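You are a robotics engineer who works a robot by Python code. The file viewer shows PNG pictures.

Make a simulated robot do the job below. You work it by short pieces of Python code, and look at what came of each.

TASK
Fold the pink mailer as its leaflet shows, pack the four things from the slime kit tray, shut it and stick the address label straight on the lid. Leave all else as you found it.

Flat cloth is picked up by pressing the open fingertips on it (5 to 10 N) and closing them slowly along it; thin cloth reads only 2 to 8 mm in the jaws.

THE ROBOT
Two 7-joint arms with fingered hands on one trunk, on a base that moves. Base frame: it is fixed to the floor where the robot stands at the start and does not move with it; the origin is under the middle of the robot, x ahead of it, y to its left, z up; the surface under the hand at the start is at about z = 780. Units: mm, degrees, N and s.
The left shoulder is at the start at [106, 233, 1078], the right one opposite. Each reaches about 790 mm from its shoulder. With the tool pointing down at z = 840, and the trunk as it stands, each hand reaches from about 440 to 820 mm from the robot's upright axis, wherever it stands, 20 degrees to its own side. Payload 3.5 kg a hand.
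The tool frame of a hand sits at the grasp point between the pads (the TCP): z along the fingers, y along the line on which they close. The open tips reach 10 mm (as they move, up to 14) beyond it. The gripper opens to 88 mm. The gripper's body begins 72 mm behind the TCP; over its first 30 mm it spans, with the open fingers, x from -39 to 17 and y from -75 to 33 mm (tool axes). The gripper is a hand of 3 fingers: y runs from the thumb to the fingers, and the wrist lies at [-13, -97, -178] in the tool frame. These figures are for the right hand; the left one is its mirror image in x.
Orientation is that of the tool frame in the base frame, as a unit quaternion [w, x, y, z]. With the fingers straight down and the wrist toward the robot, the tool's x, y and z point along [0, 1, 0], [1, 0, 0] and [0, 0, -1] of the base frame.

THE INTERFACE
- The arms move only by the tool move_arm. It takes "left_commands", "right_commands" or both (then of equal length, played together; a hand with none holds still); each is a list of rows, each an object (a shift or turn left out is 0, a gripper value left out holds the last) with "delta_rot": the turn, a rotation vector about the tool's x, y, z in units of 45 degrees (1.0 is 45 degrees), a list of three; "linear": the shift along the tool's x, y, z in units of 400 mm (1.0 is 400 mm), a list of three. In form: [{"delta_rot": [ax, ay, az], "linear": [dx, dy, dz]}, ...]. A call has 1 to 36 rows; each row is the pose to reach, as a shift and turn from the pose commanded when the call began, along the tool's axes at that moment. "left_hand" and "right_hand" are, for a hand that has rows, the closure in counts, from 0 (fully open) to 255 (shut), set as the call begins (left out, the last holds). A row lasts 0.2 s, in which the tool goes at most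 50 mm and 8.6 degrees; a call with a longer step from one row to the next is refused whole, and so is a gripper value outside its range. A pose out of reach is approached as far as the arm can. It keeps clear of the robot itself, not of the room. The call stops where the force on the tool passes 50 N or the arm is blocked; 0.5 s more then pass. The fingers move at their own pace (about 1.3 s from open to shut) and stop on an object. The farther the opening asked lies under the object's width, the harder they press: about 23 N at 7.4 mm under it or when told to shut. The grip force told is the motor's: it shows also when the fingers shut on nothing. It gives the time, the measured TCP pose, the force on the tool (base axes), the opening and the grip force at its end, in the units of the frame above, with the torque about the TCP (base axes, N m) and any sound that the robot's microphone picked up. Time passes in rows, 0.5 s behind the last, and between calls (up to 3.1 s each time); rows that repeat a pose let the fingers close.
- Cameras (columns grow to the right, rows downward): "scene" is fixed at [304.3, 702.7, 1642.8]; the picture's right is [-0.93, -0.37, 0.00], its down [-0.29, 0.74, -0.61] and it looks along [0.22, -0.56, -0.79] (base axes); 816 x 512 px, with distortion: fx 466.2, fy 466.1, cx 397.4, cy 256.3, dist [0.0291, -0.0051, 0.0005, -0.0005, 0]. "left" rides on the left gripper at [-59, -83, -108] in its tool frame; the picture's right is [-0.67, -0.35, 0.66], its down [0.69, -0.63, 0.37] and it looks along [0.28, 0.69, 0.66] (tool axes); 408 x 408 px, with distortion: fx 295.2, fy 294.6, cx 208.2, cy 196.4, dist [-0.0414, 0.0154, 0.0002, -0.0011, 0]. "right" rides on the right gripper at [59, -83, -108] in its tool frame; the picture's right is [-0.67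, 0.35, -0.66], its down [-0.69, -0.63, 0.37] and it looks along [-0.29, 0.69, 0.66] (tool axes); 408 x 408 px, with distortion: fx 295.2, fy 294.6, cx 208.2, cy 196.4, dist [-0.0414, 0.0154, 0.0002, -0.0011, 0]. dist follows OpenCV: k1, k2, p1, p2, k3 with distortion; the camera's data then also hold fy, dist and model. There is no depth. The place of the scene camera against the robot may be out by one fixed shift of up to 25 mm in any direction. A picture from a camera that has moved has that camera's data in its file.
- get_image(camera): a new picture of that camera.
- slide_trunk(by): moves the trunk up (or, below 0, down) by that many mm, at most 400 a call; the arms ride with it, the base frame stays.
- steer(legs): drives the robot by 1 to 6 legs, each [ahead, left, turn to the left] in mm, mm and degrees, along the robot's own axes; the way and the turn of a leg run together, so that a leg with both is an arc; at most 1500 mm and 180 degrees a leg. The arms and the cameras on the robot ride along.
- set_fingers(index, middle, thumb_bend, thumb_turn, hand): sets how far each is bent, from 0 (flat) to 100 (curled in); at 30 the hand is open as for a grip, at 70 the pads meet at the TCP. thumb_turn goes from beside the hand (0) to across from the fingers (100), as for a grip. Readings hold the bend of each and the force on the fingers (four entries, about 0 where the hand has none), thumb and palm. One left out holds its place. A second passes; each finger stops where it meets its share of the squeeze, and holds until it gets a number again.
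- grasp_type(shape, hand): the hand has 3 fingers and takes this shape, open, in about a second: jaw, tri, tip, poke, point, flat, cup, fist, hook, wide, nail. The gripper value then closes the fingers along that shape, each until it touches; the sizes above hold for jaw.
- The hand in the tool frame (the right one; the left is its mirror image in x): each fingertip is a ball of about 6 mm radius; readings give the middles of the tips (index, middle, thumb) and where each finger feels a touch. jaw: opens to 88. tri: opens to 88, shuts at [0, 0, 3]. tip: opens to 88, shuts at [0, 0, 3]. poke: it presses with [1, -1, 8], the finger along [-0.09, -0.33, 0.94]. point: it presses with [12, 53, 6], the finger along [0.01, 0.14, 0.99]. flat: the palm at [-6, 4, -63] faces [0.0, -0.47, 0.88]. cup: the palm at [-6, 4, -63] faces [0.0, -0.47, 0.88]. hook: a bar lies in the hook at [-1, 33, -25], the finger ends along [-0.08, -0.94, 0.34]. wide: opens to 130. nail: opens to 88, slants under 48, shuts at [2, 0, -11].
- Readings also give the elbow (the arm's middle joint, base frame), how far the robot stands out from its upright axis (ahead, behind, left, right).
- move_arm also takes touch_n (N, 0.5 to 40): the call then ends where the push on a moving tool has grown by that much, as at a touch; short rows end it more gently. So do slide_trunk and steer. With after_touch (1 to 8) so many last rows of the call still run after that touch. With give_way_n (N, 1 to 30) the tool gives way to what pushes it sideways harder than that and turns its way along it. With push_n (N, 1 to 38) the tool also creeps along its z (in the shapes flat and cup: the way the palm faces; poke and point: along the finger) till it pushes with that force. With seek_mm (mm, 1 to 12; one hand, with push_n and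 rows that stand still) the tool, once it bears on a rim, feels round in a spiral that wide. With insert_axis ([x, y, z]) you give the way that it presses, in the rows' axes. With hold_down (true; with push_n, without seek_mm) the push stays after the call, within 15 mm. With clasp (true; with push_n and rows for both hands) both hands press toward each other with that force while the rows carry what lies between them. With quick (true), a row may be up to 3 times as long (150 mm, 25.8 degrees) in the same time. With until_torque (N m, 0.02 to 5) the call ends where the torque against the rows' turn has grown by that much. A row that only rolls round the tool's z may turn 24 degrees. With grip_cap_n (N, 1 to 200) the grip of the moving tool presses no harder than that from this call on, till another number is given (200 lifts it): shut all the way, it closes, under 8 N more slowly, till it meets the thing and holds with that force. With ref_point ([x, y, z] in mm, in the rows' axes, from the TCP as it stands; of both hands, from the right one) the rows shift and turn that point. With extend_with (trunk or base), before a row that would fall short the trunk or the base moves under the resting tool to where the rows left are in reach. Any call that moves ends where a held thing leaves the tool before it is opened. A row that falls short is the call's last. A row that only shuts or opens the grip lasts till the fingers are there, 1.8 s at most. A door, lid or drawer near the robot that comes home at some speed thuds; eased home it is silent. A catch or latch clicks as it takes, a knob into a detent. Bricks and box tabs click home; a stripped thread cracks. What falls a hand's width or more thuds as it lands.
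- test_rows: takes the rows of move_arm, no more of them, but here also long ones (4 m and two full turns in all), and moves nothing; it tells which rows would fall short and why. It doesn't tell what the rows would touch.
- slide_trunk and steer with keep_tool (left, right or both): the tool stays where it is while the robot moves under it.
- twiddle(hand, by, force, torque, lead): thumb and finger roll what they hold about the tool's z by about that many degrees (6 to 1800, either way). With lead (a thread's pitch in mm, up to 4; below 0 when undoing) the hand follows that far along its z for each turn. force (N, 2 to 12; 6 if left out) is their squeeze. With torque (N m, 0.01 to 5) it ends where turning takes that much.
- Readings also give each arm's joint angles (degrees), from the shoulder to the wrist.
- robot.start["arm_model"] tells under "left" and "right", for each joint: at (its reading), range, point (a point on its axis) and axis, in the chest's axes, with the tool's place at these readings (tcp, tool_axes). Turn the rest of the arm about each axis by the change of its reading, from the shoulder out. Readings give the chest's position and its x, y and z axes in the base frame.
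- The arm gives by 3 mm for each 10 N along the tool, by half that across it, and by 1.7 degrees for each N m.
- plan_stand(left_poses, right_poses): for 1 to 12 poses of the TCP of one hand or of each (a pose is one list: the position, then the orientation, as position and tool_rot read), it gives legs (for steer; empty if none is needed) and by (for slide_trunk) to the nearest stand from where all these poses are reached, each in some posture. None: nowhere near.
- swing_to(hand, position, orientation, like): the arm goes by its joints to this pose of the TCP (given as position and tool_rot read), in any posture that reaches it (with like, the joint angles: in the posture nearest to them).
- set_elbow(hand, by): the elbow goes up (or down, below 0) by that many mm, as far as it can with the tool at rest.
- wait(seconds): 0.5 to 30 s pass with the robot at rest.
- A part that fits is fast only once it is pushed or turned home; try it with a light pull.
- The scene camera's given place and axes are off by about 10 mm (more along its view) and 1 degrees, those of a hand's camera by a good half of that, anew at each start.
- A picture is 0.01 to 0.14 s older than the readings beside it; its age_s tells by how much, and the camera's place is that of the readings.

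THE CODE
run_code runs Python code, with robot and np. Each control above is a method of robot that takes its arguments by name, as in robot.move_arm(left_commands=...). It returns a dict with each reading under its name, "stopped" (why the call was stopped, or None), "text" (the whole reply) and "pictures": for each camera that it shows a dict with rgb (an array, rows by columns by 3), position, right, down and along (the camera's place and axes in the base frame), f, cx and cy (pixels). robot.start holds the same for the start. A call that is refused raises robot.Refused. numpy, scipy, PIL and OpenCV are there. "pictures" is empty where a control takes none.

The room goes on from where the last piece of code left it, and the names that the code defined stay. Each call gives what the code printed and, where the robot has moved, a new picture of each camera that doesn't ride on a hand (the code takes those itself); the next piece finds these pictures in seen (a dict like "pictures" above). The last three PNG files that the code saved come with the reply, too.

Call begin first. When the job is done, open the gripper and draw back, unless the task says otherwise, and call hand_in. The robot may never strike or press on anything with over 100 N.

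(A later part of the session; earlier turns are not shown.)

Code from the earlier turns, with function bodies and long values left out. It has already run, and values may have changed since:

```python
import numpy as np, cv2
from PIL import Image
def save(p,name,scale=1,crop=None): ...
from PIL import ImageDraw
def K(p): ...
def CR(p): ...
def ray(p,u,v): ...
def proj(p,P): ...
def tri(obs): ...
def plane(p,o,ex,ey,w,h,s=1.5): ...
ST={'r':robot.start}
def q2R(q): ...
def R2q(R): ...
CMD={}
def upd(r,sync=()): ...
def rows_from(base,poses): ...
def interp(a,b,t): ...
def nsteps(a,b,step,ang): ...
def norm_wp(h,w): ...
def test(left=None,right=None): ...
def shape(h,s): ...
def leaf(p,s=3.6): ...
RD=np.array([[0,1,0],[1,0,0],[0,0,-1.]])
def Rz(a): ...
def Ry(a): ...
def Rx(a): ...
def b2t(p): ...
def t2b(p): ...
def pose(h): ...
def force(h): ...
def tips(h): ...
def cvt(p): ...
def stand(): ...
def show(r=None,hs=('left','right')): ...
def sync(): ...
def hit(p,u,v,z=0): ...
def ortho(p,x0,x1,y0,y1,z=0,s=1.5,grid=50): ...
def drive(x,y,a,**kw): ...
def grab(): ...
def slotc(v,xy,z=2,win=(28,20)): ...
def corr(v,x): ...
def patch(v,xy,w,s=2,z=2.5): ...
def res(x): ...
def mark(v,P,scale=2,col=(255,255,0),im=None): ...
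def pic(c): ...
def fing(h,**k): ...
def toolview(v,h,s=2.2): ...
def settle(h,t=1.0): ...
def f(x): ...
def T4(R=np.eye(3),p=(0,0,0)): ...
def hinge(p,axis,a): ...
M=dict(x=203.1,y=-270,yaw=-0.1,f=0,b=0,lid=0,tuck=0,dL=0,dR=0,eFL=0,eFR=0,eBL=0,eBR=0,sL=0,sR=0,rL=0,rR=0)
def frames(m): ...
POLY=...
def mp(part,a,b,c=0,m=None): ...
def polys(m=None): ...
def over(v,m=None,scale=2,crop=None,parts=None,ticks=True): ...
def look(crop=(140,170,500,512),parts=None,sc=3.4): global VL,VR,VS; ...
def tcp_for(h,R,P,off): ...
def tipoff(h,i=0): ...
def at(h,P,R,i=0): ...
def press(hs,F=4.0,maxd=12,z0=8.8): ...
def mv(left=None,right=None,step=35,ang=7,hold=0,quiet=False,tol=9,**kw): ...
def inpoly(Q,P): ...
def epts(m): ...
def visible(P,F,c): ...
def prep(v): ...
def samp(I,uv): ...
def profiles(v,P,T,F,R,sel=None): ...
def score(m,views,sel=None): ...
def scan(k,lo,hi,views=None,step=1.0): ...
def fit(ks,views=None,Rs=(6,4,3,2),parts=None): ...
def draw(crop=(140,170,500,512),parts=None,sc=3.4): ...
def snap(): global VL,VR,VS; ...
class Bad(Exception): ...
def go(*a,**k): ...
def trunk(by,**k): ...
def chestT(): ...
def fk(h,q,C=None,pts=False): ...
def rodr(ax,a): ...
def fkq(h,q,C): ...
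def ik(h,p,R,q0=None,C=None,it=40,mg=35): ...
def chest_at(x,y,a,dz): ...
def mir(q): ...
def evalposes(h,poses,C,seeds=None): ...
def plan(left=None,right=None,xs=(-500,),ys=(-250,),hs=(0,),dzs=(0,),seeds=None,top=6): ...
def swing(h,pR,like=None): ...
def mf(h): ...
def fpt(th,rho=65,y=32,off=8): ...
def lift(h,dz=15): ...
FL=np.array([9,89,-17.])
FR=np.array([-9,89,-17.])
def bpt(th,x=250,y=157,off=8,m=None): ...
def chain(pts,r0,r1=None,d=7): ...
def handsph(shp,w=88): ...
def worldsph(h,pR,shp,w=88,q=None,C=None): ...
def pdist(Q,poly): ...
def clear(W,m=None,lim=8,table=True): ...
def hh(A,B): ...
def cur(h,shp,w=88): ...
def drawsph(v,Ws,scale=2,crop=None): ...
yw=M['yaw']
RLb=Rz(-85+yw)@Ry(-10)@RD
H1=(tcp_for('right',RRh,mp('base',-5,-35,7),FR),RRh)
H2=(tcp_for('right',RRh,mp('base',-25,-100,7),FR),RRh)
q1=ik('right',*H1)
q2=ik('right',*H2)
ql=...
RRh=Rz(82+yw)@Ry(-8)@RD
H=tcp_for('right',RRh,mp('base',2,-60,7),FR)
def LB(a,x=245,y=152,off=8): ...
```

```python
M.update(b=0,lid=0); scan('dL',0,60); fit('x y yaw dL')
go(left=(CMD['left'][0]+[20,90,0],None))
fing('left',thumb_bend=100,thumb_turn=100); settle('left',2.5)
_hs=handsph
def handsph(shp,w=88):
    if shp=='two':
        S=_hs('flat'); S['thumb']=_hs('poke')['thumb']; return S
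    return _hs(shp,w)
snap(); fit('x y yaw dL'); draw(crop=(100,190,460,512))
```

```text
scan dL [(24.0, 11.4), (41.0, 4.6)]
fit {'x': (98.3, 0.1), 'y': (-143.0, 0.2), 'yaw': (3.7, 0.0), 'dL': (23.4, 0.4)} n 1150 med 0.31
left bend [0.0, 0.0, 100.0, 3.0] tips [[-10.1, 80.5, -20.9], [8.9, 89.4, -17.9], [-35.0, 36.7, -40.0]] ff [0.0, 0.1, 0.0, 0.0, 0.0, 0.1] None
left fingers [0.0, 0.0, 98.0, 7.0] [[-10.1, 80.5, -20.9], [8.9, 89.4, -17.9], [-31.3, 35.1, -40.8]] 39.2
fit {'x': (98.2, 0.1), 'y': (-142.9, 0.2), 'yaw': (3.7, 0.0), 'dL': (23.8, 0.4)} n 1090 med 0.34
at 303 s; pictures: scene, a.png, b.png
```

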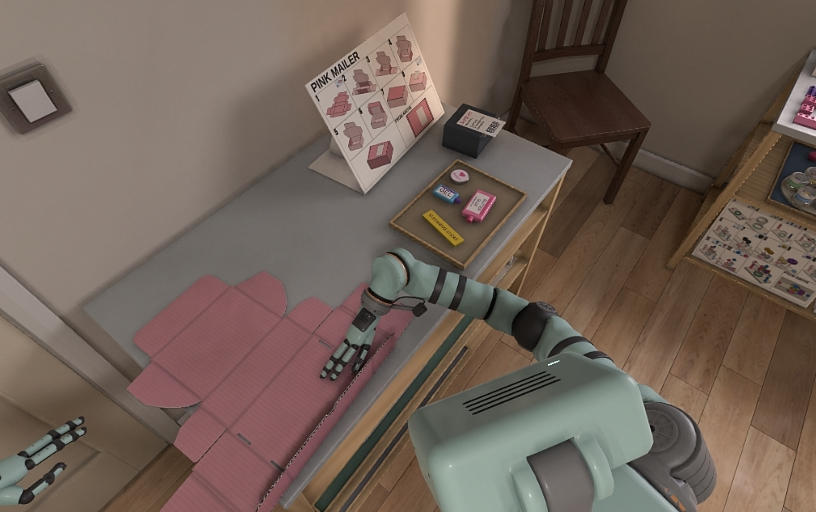

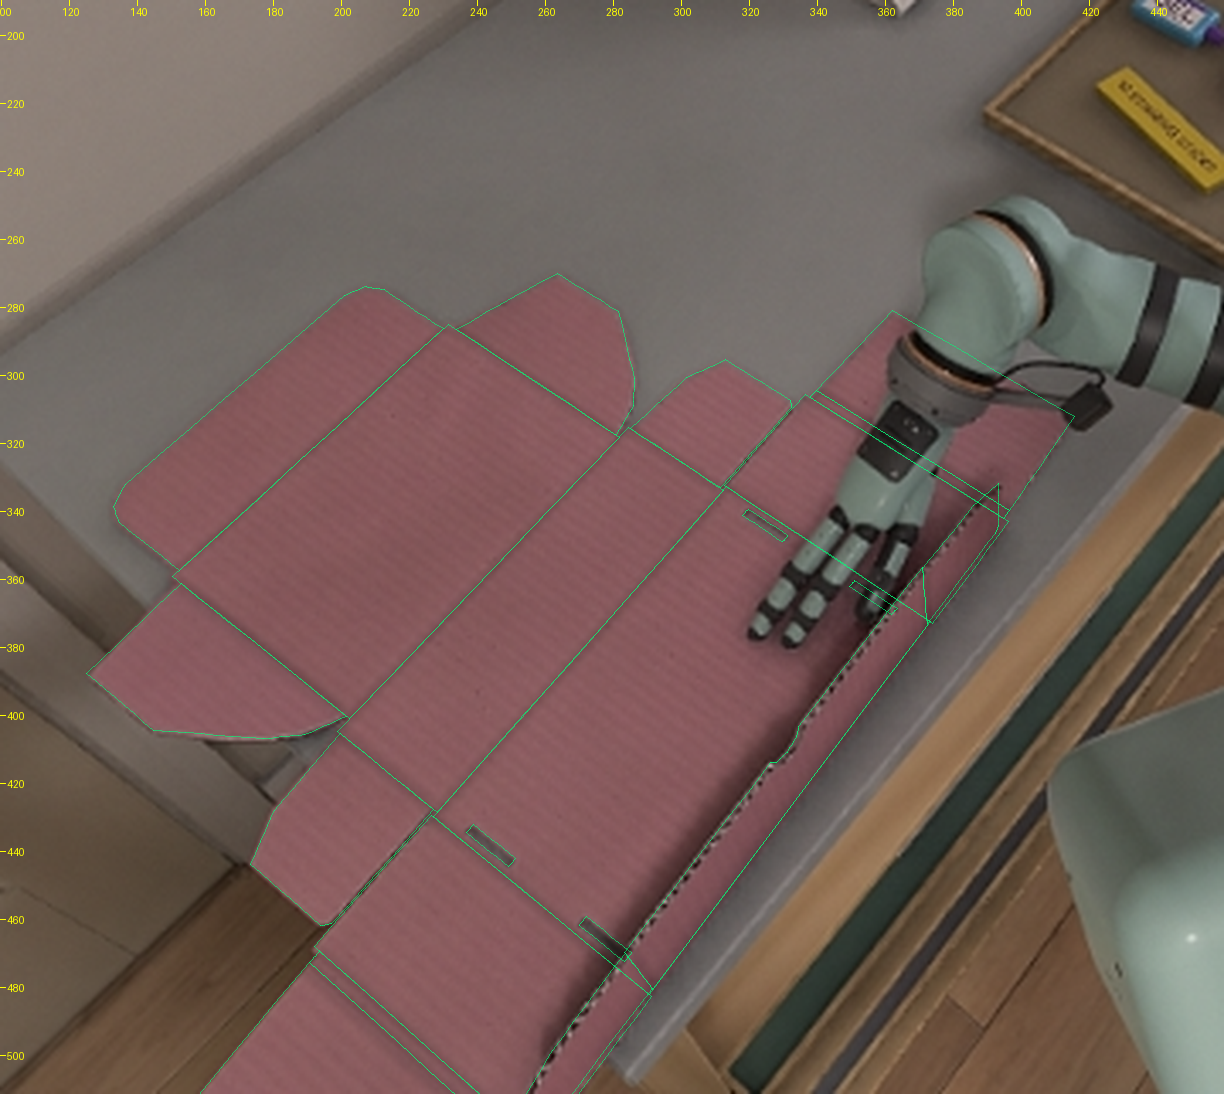

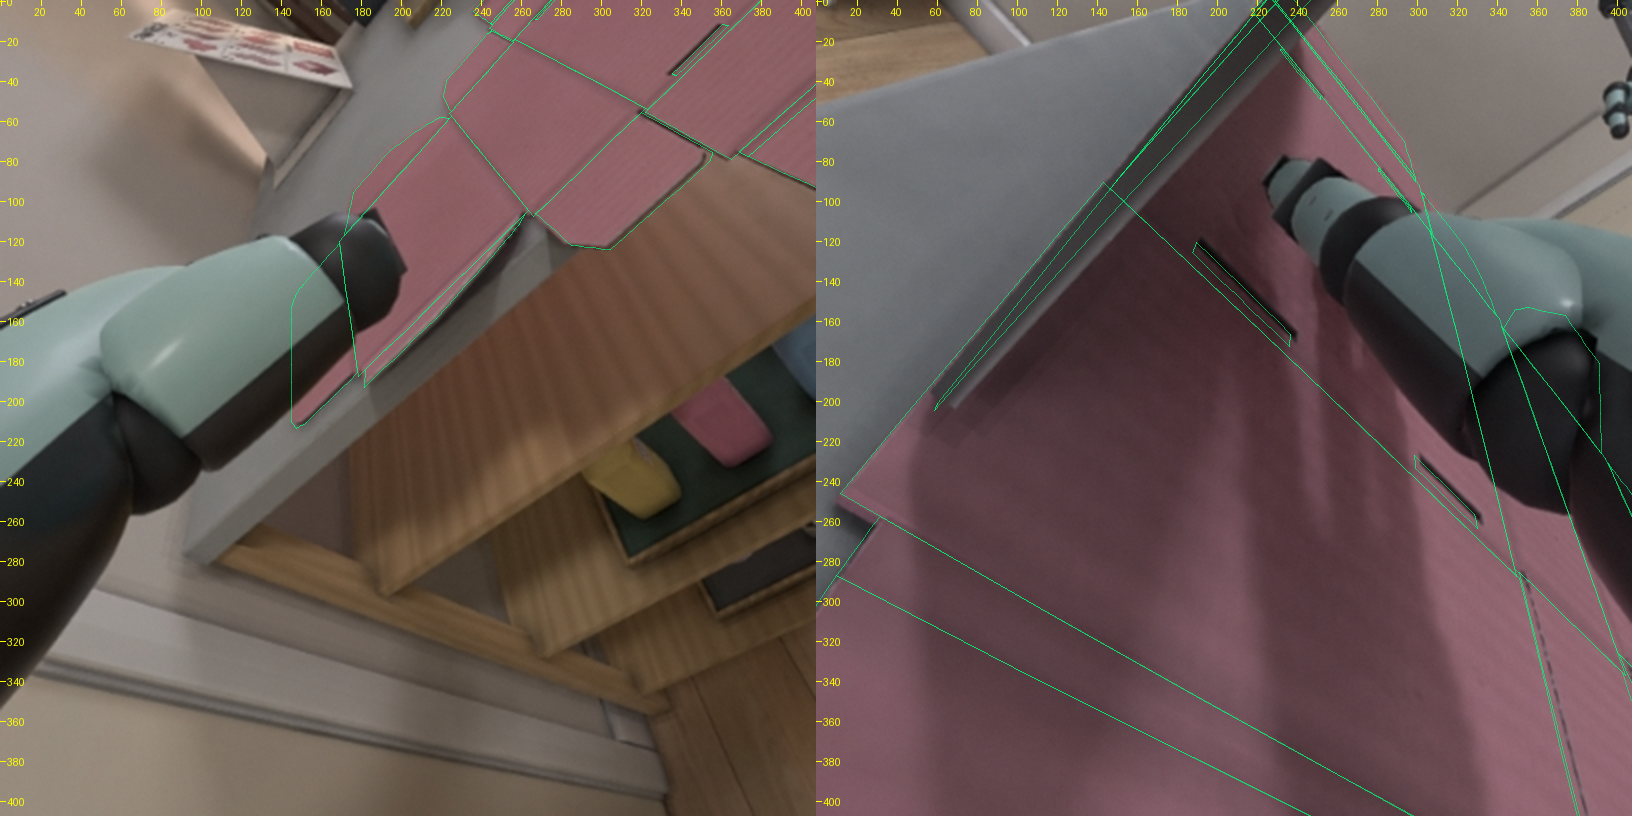

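```python
def two(h):
    fing(h,thumb_bend=25,thumb_turn=100); robot.wait(seconds=2); fing(h,index=0,middle=0,thumb_bend=100,thumb_turn=100); settle(h,1.5)
two('left')
IL=np.array([-9.5,80.5,-20.5])
RLb=Rz(-90+yw)@Ry(-16)@RD
def LB(a,x=240,y=90,off=8): return (tcp_for('left',RLb,bpt(a,x=x,y=y,off=off),IL),RLb)
def LT(P): return (tcp_for('left',RLb,P,IL),RLb)
ent=[LT(mp('base',240,215,7)),LT(mp('base',240,143,7)),LT(mp('base',240,125,16)),LT(mp('base',240,100,24))]
ql=None
for pl,b in list(zip(ent,(0,0,6,11)))+[(LB(a),a) for a in (20,45,70,90,110,134)]:
    ql,e,mg=ik('left',*pl,q0=ql); print(b,round(e),round(mg),ql[3].round(),clear(worldsph('left',pl,'two',q=ql),{**M,'b':b}))
```

```text
left bend [0.0, 0.0, 31.0, 37.0] tips [[-10.1, 80.5, -20.9], [8.9, 89.4, -17.9], [-70.6, -43.7, -26.7]] ff [0.0, 0.0, 0.1, 0.1, 0.1, 0.0] None
left bend [0.0, 0.0, 33.0, 97.0] tips [[-10.1, 80.5, -20.9], [8.9, 89.4, -17.9], [-1.6, 11.7, -1.6]] ff [0.0, 0.1, 0.0, 0.0, 0.1, 0.0] None
left fingers [0.0, 0.0, 100.0, 53.0] [[-10.1, 80.5, -20.9], [8.9, 89.4, -17.9], [-15.7, 27.3, -25.6]] 38.3
0 17 19 21.0 []
0 1 15 17.0 [('idx', 'dL', 1), ('idx', 'table', 6), ('mid', 'dL', -2), ('mid', 'table', 1)]
6 0 23 25.0 [('palm', 'dL', 7), ('idx', 'dL', 2), ('mid', 'lid', 2), ('mid', 'dL', 0)]
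11 0 29 31.0 [('palm', 'dL', -9), ('idx', 'lid', -1), ('idx', 'dL', -2), ('mid', 'lid', -1), ('mid', 'dL', -2)]
20 0 39 41.0 [('palm', 'dL', -11), ('idx', 'lid', -5), ('idx', 'dL', -5), ('mid', 'lid', -2), ('mid', 'dL', -2)]
45 0 36 62.0 [('palm', 'dL', -4), ('idx', 'lid', -3), ('idx', 'dL', -4), ('mid', 'lid', 7), ('mid', 'dL', 7)]
70 0 30 83.0 [('palm', 'dL', 7), ('idx', 'lid', -1), ('idx', 'dL', -1)]
90 0 29 99.0 [('idx', 'lid', 1), ('idx', 'dL', 1)]
110 0 30 113.0 [('idx', 'lid', 0), ('idx', 'dL', 3)]
134 0 17 127.0 [('idx', 'lid', 0), ('idx', 'dL', 5)]
at 309 s; pictures: scene
```

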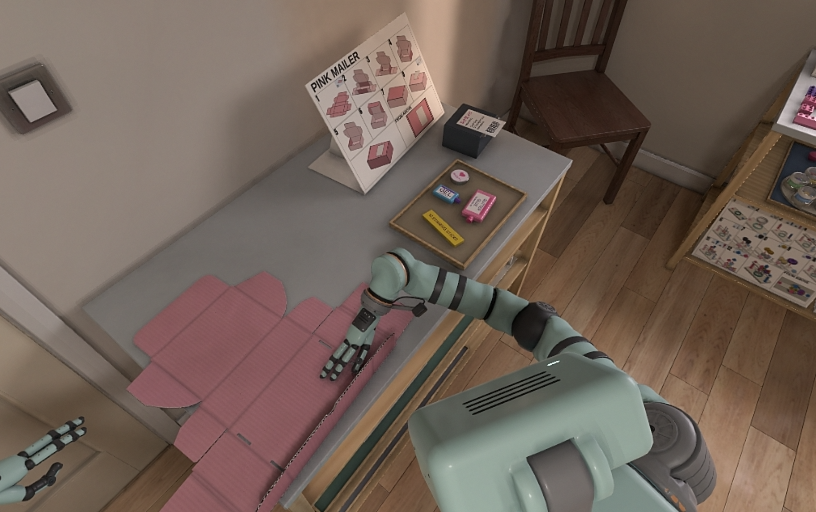

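```python
def RLa(a): t=np.clip((a-15)/45,0,1); return Rz(-76-14*t+yw)@Ry(-24+10*t)@RD
def LB(a,x=235,y=92,off=8): return (tcp_for('left',RLa(a),bpt(a,x=x,y=y,off=off),IL),RLa(a))
def LT(P): return (tcp_for('left',RLa(0),P,IL),RLa(0))
ent=[LT(mp('base',230,205,50)),LT(mp('base',230,205,9)),LT(mp('base',235,145,9)),LT(mp('base',235,128,15)),LT(mp('base',235,100,24))]
ql=None
for pl,b in list(zip(ent,(0,0,0,6,11)))+[(LB(a),a) for a in (20,45,70)]:
    ql,e,mg=ik('left',*pl,q0=ql); print(b,round(e),round(mg),ql[3].round(),clear(worldsph('left',pl,'two',q=ql),{**M,'b':b}))
go(left=ent[:2],step=20); go(left=ent[2],step=10,hold=1); print(tips('left'),mf('left'))
go(left=ent[3:],step=5,hold=2); print(tips('left'),mf('left'),ST['r']['left_finger forces'])
snap(); M.update(b=7,lid=4); scan('b',0,20); scan('lid',-5,25); scan('dL',15,55); fit('x y yaw b lid dL'); draw(crop=(100,190,460,512))
```

```text
0 0 33 56.0 []
0 0 36 51.0 []
0 0 42 57.0 [('idx', 'dL', 1), ('mid', 'dL', -2), ('mid', 'table', 7)]
6 0 43 59.0 [('idx', 'dL', 4), ('mid', 'dL', 3)]
11 0 46 62.0 [('palm', 'dL', -3), ('idx', 'lid', -2), ('idx', 'dL', -2), ('mid', 'lid', 0), ('mid', 'dL', 0)]
20 0 45 65.0 [('palm', 'dL', -7), ('idx', 'lid', -3), ('idx', 'dL', -4), ('mid', 'lid', 1), ('mid', 'dL', 1)]
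45 0 36 70.0 [('palm', 'dL', -5), ('idx', 'lid', -3), ('idx', 'dL', -3), ('mid', 'lid', 7), ('mid', 'dL', 7)]
70 0 30 84.0 [('palm', 'dL', 7), ('idx', 'lid', -1), ('idx', 'dL', 0)]
[[321.8  17.5   9.6]
 [343.8  13.9   8. ]
 [284.8  57.5   7.2]] [ 0.3  0.5 -1.3]
[[326.  -27.1  25.1]
 [346.7 -29.9  25.2]
 [289.3  14.7  23.6]] [ 0.1  0.5 -1.4] [1.4, 0.0, 0.0, 0.0, 0.0, 0.0]
scan b [(12.0, 24.7)]
scan lid [(2.0, 47.4), (15.0, -1.7), (23.0, -14.2)]
scan dL [(20.0, 6.0), (55.0, -7.0)]
fit {'x': (98.5, 0.1), 'y': (-142.8, 0.2), 'yaw': (3.5, 0.0), 'b': (12.2, 0.2), 'lid': (0.3, 0.4), 'dL': (21.8, 0.4)} n 1001 med 0.26
at 316 s; pictures: scene, a.png, b.png
```

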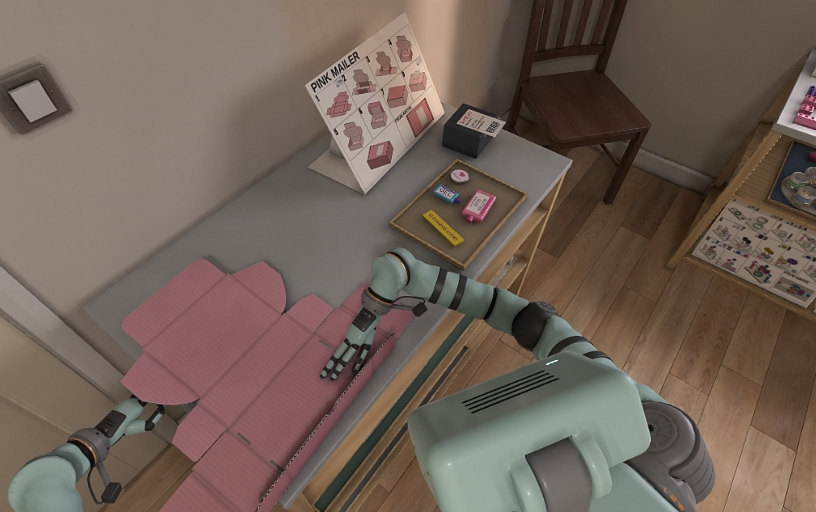

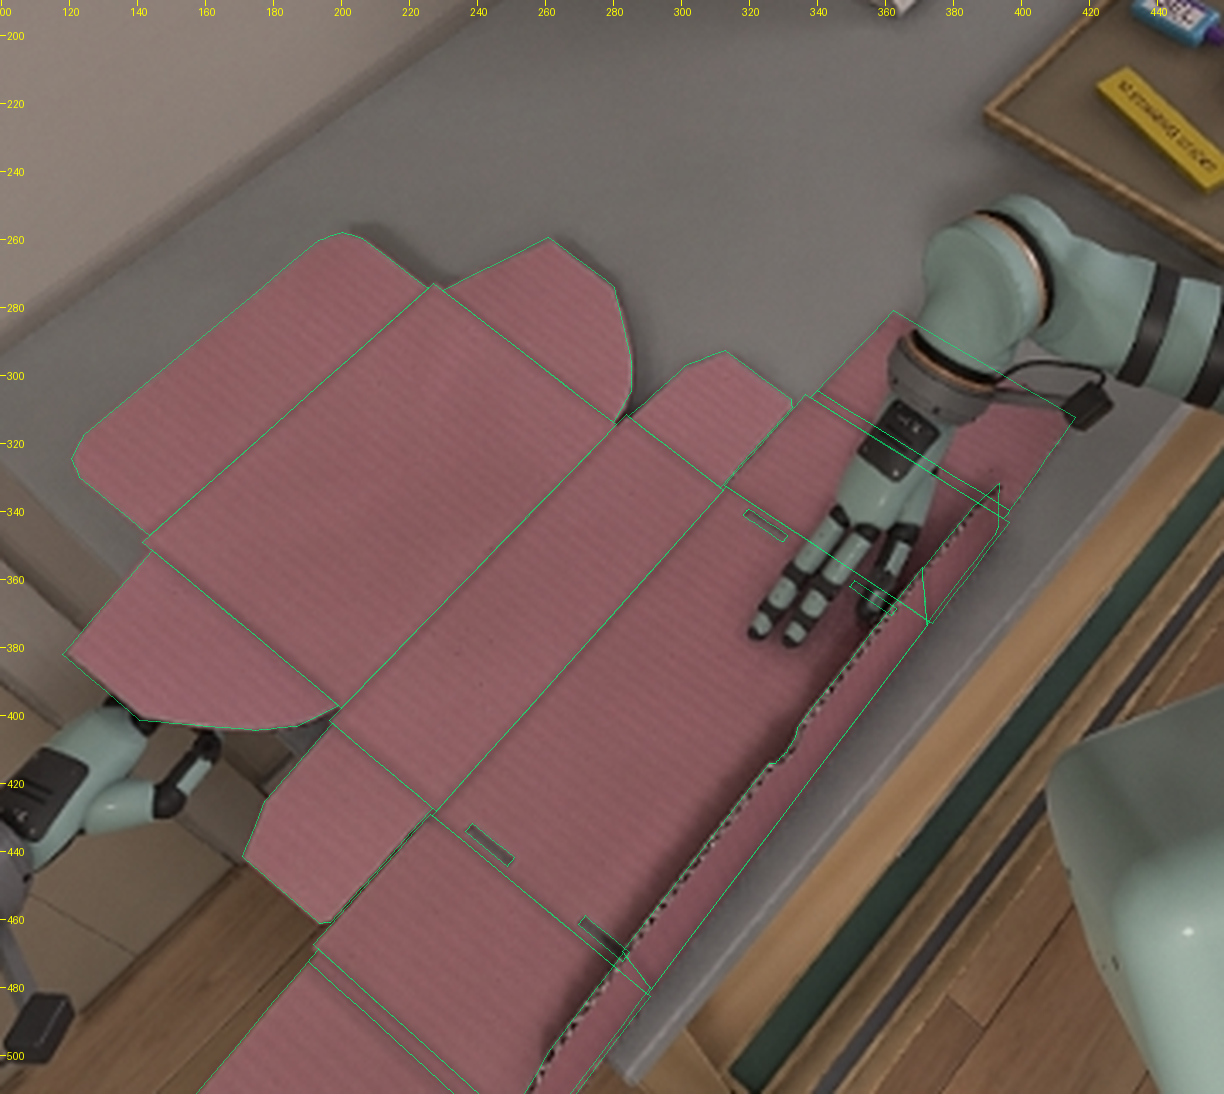

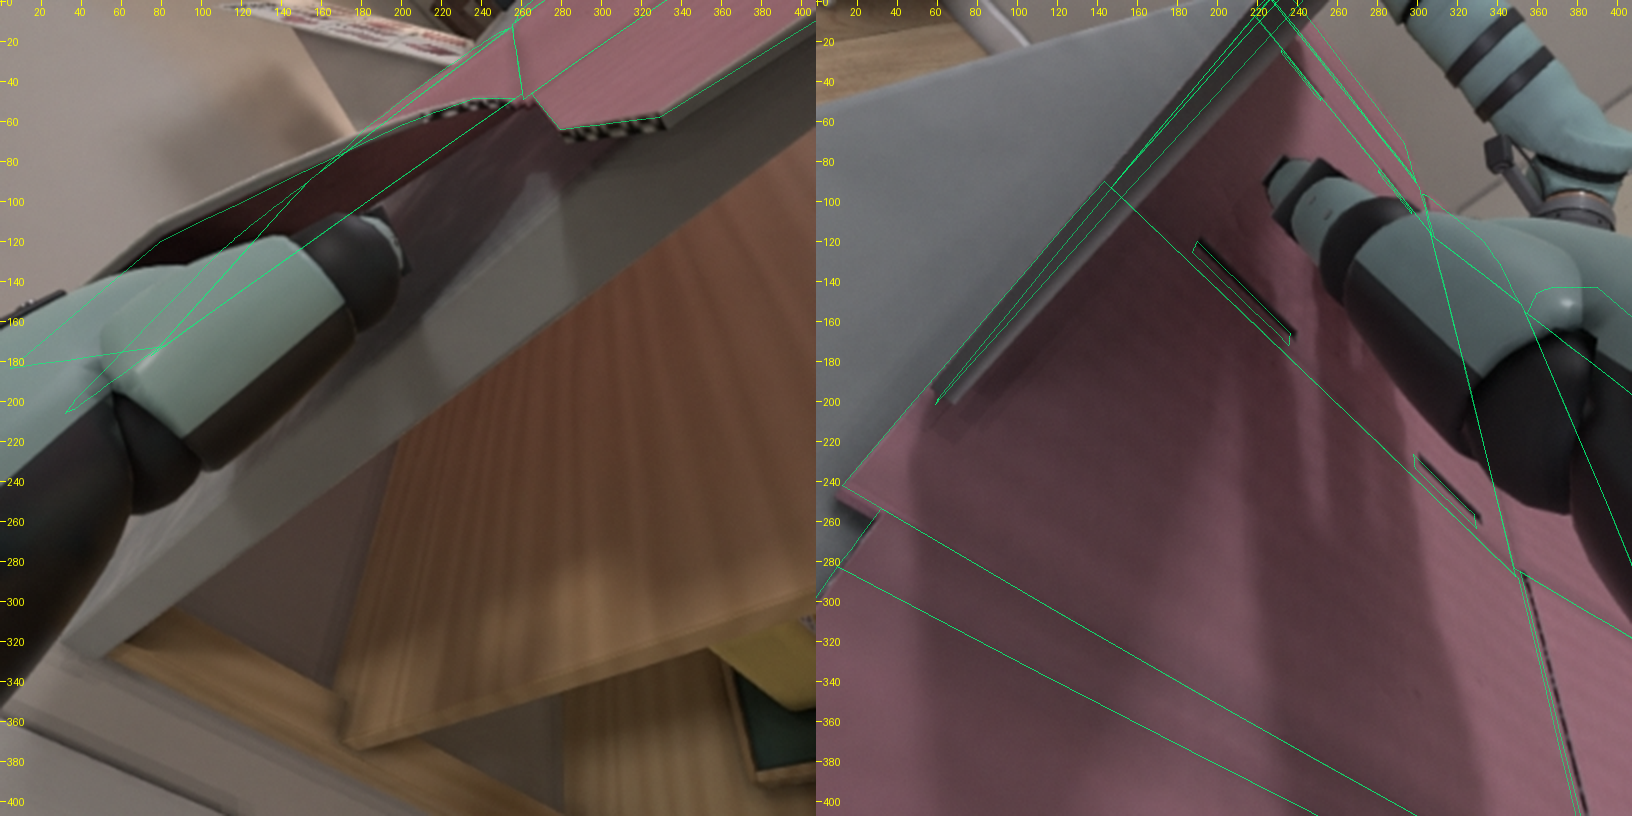

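```python
for a0,a1 in ((12,55),(55,95)):
    go(left=[LB(a) for a in np.linspace(a0,a1,14)[1:]],hold=3); print(a1,tips('left')[0],mf('left'),ST['r']['left_finger forces'],mf('right'))
    snap(); M.update(b=a1-4,lid=6); scan('b',a1-20,a1+8); scan('lid',-5,25); scan('dL',15,55); fit('x y yaw b lid dL')
    if a1==55: save(over(VS,scale=3,crop=(100,170,480,512)),'c.png')
draw(crop=(100,170,480,512),sc=3)
```

```text
55 [265.  -37.  123.4] [ 1.1  2.2 -1.5] [0.7, 0.1, 0.0, 0.0, 2.4, 0.0] [ 0.1 -0.7 12.3]
scan b [(54.0, 42.5)]
scan lid [(7.0, 55.8), (11.0, 50.0)]
scan dL [(37.0, 20.4), (18.0, 12.8)]
fit {'x': (98.0, 0.1), 'y': (-143.9, 0.2), 'yaw': (3.4, 0.0), 'b': (51.5, 0.2), 'lid': (10.4, 0.4), 'dL': (38.1, 0.3)} n 1126 med 0.28
  ! left off target by 74.2 mm 0.2 deg
t 320.9 stopped: stopped in row 6 (left hand): the held thing left the tool; the commanded pose is now the measured one ["left joints allow a turn about the tool's z of: [40.0, -150.0]", 'stopped in row 6 (left hand): the held thing left the tool; the commanded pose is now the measured one']
  left [241.   31.4 104.3] F [1.3 1.  0.2] w 59.0 ff [0.0, 0.0, 0.0, 0.0, 1.5, 0.0] j [50, 76, -10, 83, 142, -91, -25]
Traceback (most recent call last):
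  File "code51", line 3, in <module>
    go(left=[LB(a) for a in np.linspace(a0,a1,14)[1:]],hold=3); print(a1,tips('left')[0],mf('left'),ST['r']['left_finger forces'],mf('right'))
    ~~^^^^^^^^^^^^^^^^^^^^^^^^^^^^^^^^^^^^^^^^^^^^^^^^^^^^^^^^
  File "code29", line 5, in go
    if r['bad']: raise Bad('move failed')
                 ^^^^^^^^^^^^^^^^^^^^^^^^
Bad: move failed
at 321 s; pictures: scene, c.png
```

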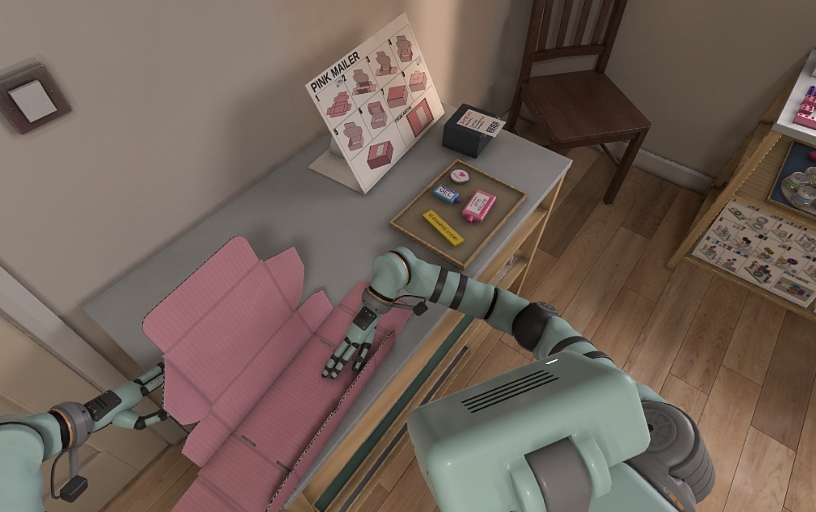

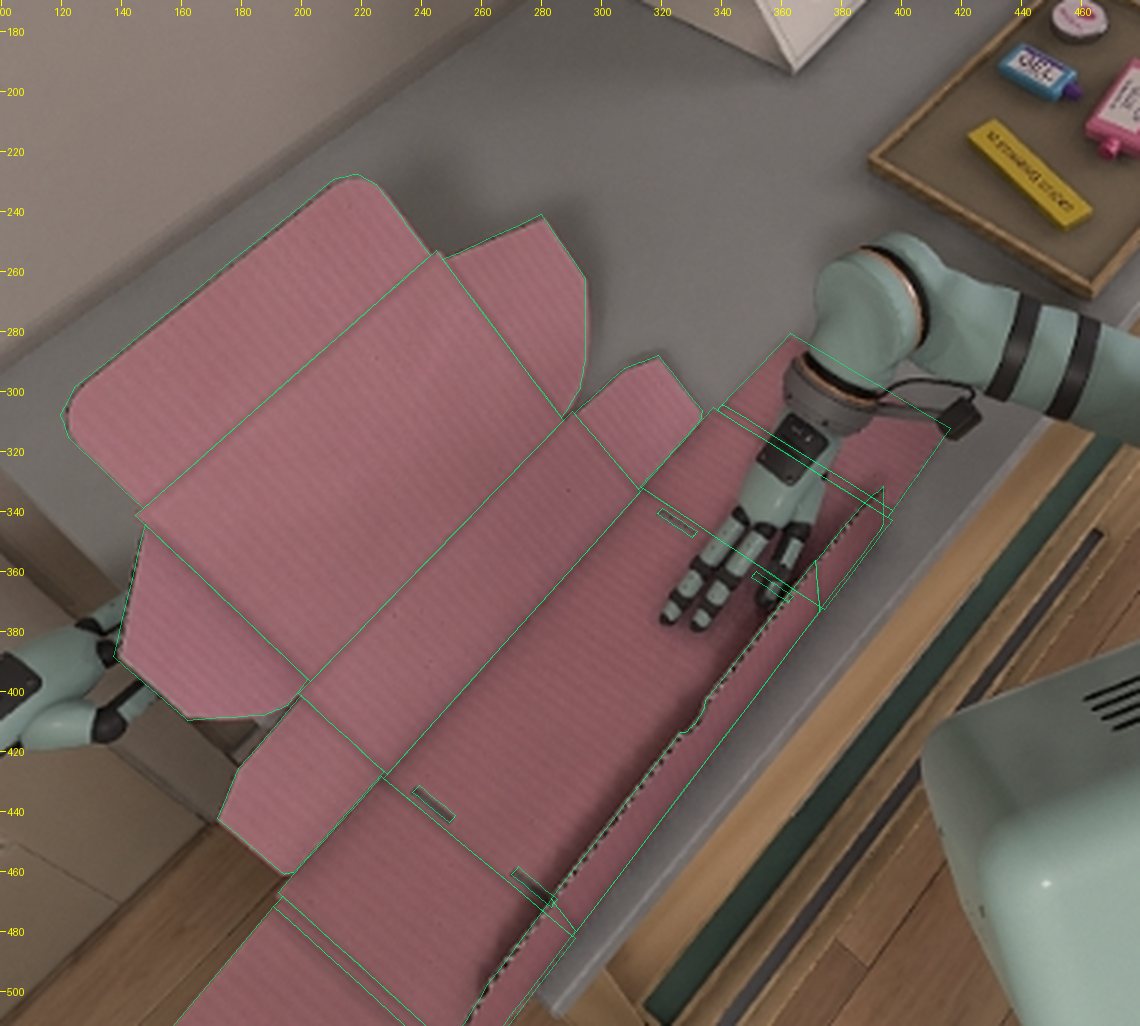

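```python
fing('left',thumb_bend=68,thumb_turn=100); settle('left',1.5); fing('left',thumb_bend=45,thumb_turn=100); settle('left',1)
snap(); M.update(b=62,lid=10); scan('b',45,80); scan('lid',-5,25); scan('dL',15,65); fit('x y yaw b lid dL')
draw(crop=(60,170,480,512),sc=3)
```

```text
left bend [0.0, 0.0, 70.0, 28.0] tips [[-11.1, 80.5, -20.6], [9.2, 89.8, -17.4], [-64.2, -0.7, -23.8]] ff [1.2, 0.0, 0.0, 0.0, 0.1, 0.0] None
left fingers [0.0, 0.0, 39.0, 31.0] [[-7.8, 79.4, -20.6], [9.2, 89.8, -17.4], [-59.4, -3.8, -22.7]] 84.3
left bend [0.0, 0.0, 37.0, 42.0] tips [[-1.7, 81.2, -20.6], [10.1, 90.3, -16.2], [-55.3, -31.9, -12.8]] ff [0.9, 0.1, 0.0, 0.0, 0.0, 0.0] None
left fingers [0.0, 0.0, 32.0, 90.0] [[-5.7, 86.5, -29.0], [8.8, 89.5, -17.0], [-18.9, -41.9, 1.5]] 118.9
scan b [(76.0, -1.8), (69.0, -1.9), (61.0, -2.1)]
scan lid [(14.0, -5.3), (5.0, -11.8), (24.0, -13.0)]
scan dL [(16.0, 3.6), (35.0, 0.7), (30.0, 0.0)]
fit {'x': (91.2, 0.1), 'y': (-144.2, 0.2), 'yaw': (7.9, 0.1), 'b': (64.9, 0.3), 'lid': (27.8, 0.4), 'dL': (-4.9, 0.6)} n 1005 med 0.28
at 327 s; pictures: scene, a.png, b.png
```

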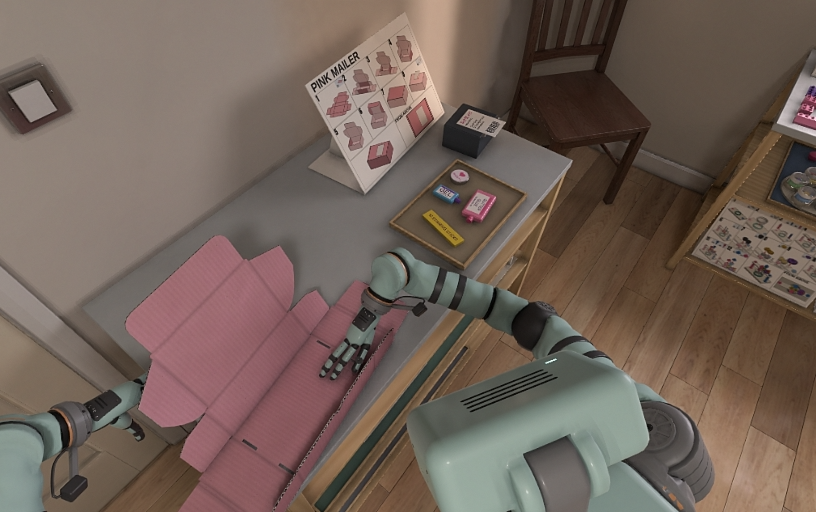

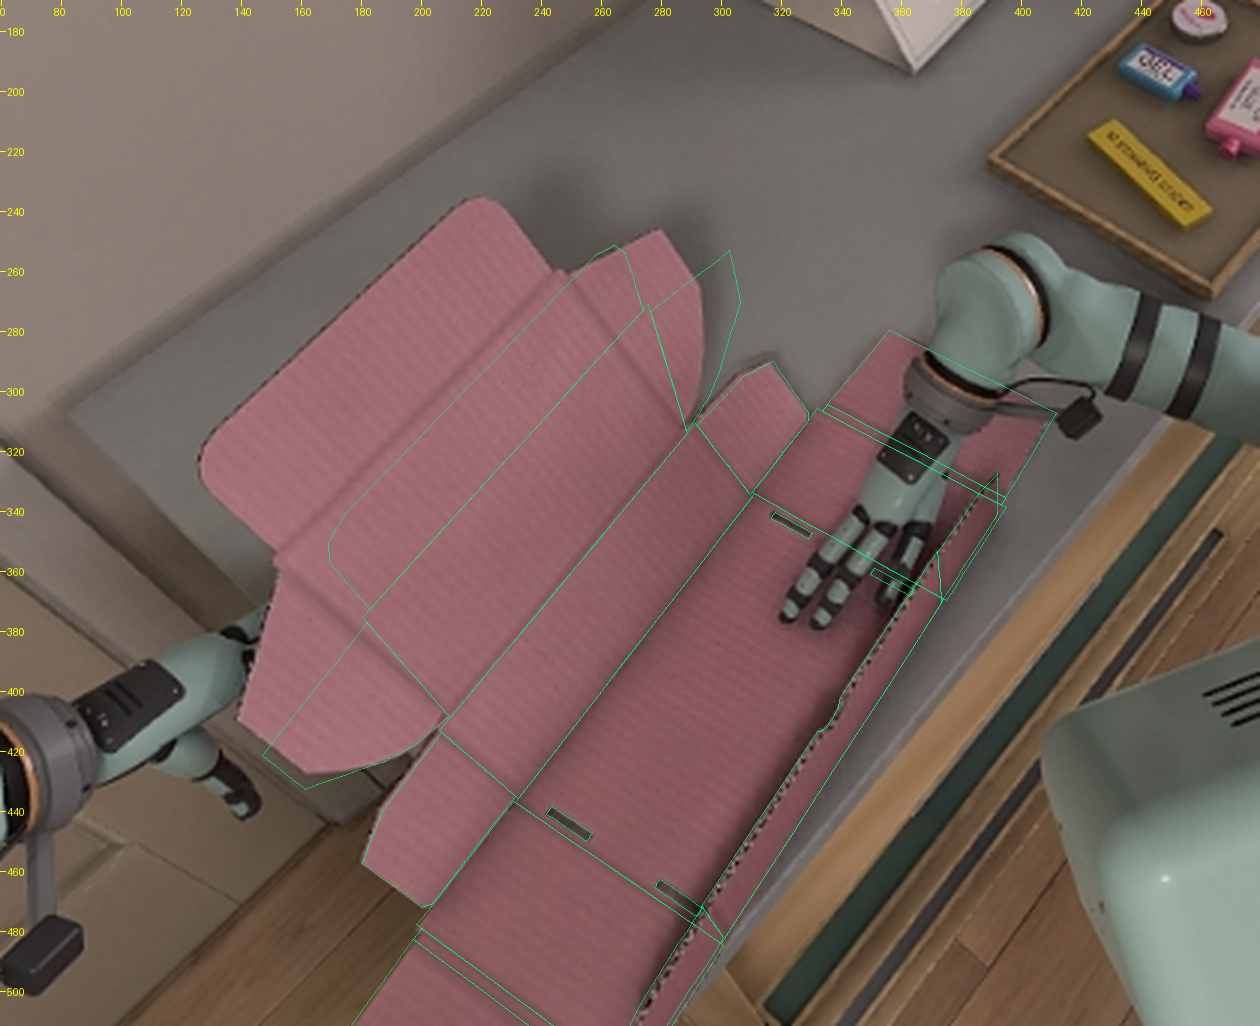

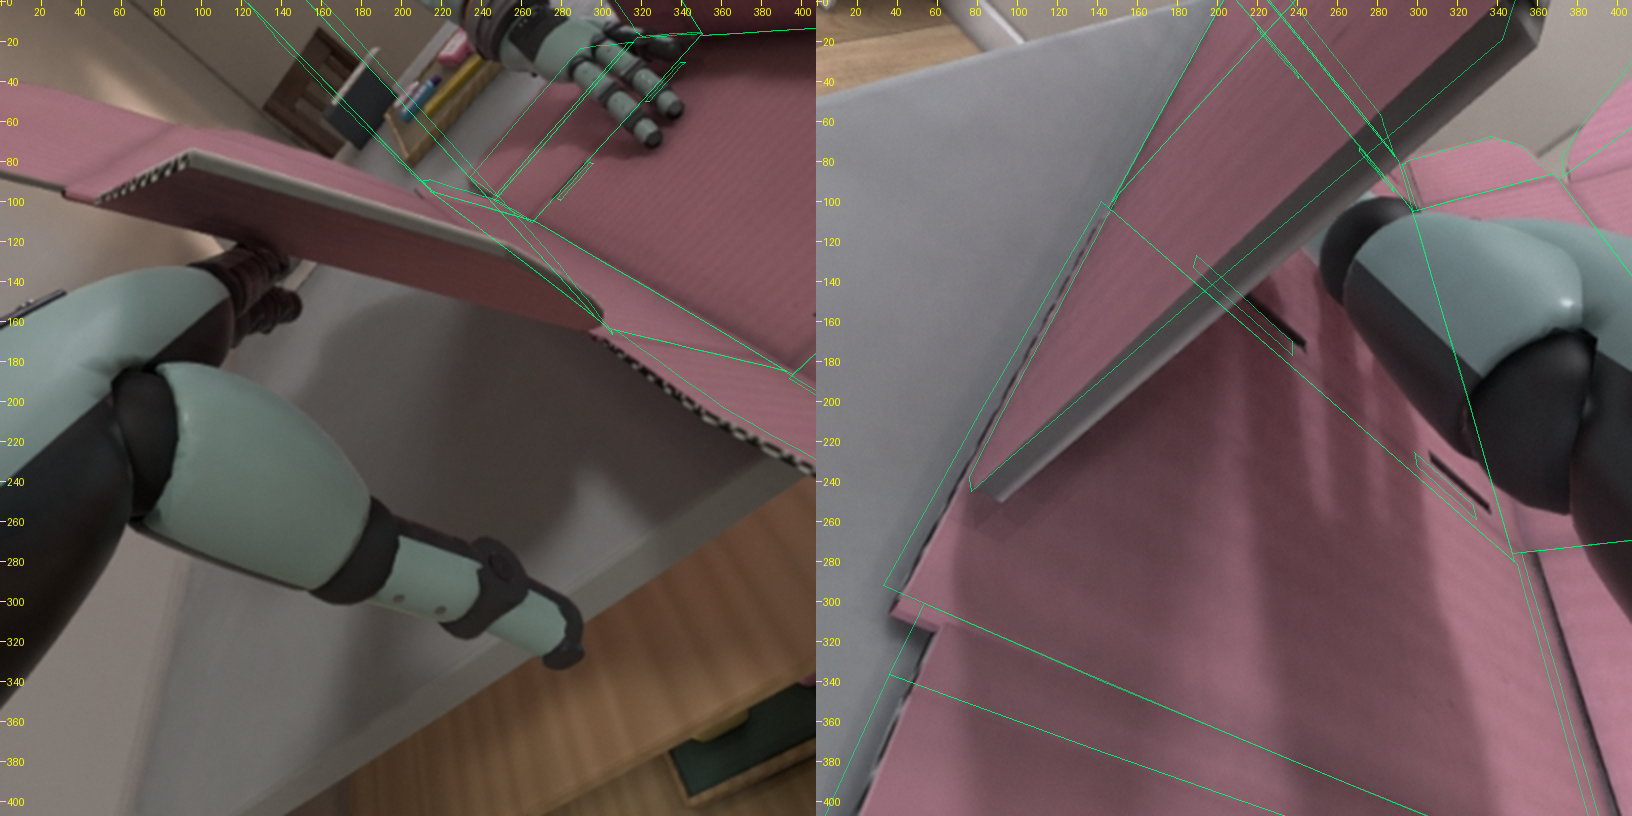

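```python
M.update(lid=2,dL=25); scan('lid',-8,15); scan('dL',10,50); fit('x y yaw b lid dL'); 
press(['right'],F=21,maxd=8); print(ST['r']['right_finger forces'],tips('right'))
settle('left',.5); yw=M['yaw']
def LB(a,x=245,y=88,off=8): return (tcp_for('left',RLa(a),bpt(a,x=x,y=y,off=off),IL),RLa(a))
for a0,a1 in ((66,100),):
    go(left=[LB(a) for a in np.linspace(a0,a1,14)],hold=3); print(a1,tips('left')[0],mf('left'),ST['r']['left_finger forces'],mf('right'))
    snap(); M.update(b=a1-4,lid=6); fit('x y yaw',parts=['base','sL','rL','f','sR','rR'],Rs=(10,6,3)); scan('b',a1-20,a1+8); scan('lid',-5,25); scan('dL',15,55); fit('x y yaw b lid dL')
draw(crop=(100,170,480,512),sc=3)
```

```text
scan lid [(0.0, 75.9)]
scan dL [(20.0, 22.0), (13.0, 12.7), (45.0, 2.5)]
fit {'x': (91.2, 0.1), 'y': (-144.9, 0.2), 'yaw': (7.9, 0.0), 'b': (61.1, 0.2), 'lid': (5.5, 0.3), 'dL': (21.7, 0.2)} n 1247 med 0.29
  ! right off target by 12.1 mm 3.6 deg
t 332.2 stopped: None ["right joints allow a turn about the tool's z of: [60.0, -70.0]"]
  right [  89.5 -283.3  -29.4] F [ 0.4 -2.8  9.1] w 0.1 ff [1.3, 7.3, 0.0, 0.1, 0.0, 0.0] j [74, 28, -40, 71, -111, 95, 86]
  ! right off target by 12.9 mm 4.0 deg
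t 333.4 stopped: None ["right joints allow a turn about the tool's z of: [60.0, -60.0]"]
  right [  88.7 -283.4  -30. ] F [ 1.2 -0.5 11.3] w 0.1 ff [1.2, 9.8, 0.1, 0.0, 0.1, 0.1] j [74, 28, -39, 71, -111, 94, 86]
press right [  88.6 -286.7  -42.4] [  83.9 -207.7    8.5] [ 1.2 -0.5 11.3]
[1.2, 9.8, 0.1, 0.0, 0.1, 0.1] [[  83.9 -207.7    8.5]
 [ 103.7 -199.9    6.1]
 [  56.8 -243.4   18. ]]
left fingers [0.0, 0.0, 32.0, 100.0] [[-4.1, 86.1, -29.2], [9.0, 88.5, -16.0], [0.7, -42.6, 3.5]] 118.5
100 [134.2 -53.  174.6] [ 0.9  0.4 -0.3] [1.3, 0.1, 0.1, 0.0, 0.1, 0.0] [ 0.8  0.4 13. ]
fit {'x': (75.5, 0.3), 'y': (-139.2, 0.4), 'yaw': (13.5, 0.2)} n 409 med 0.69
scan b [(106.0, 5.8), (84.0, -4.4)]
scan lid [(8.0, 13.9), (18.0, -7.8), (25.0, -7.9)]
scan dL [(16.0, -1.4), (23.0, -1.7), (30.0, -2.0)]
fit {'x': (70.9, 0.2), 'y': (-140.8, 0.3), 'yaw': (16.5, 0.1), 'b': (110.6, 0.2), 'lid': (1.0, 0.3), 'dL': (3.7, 0.6)} n 791 med 0.22
at 338 s; pictures: scene, a.png, b.png
```

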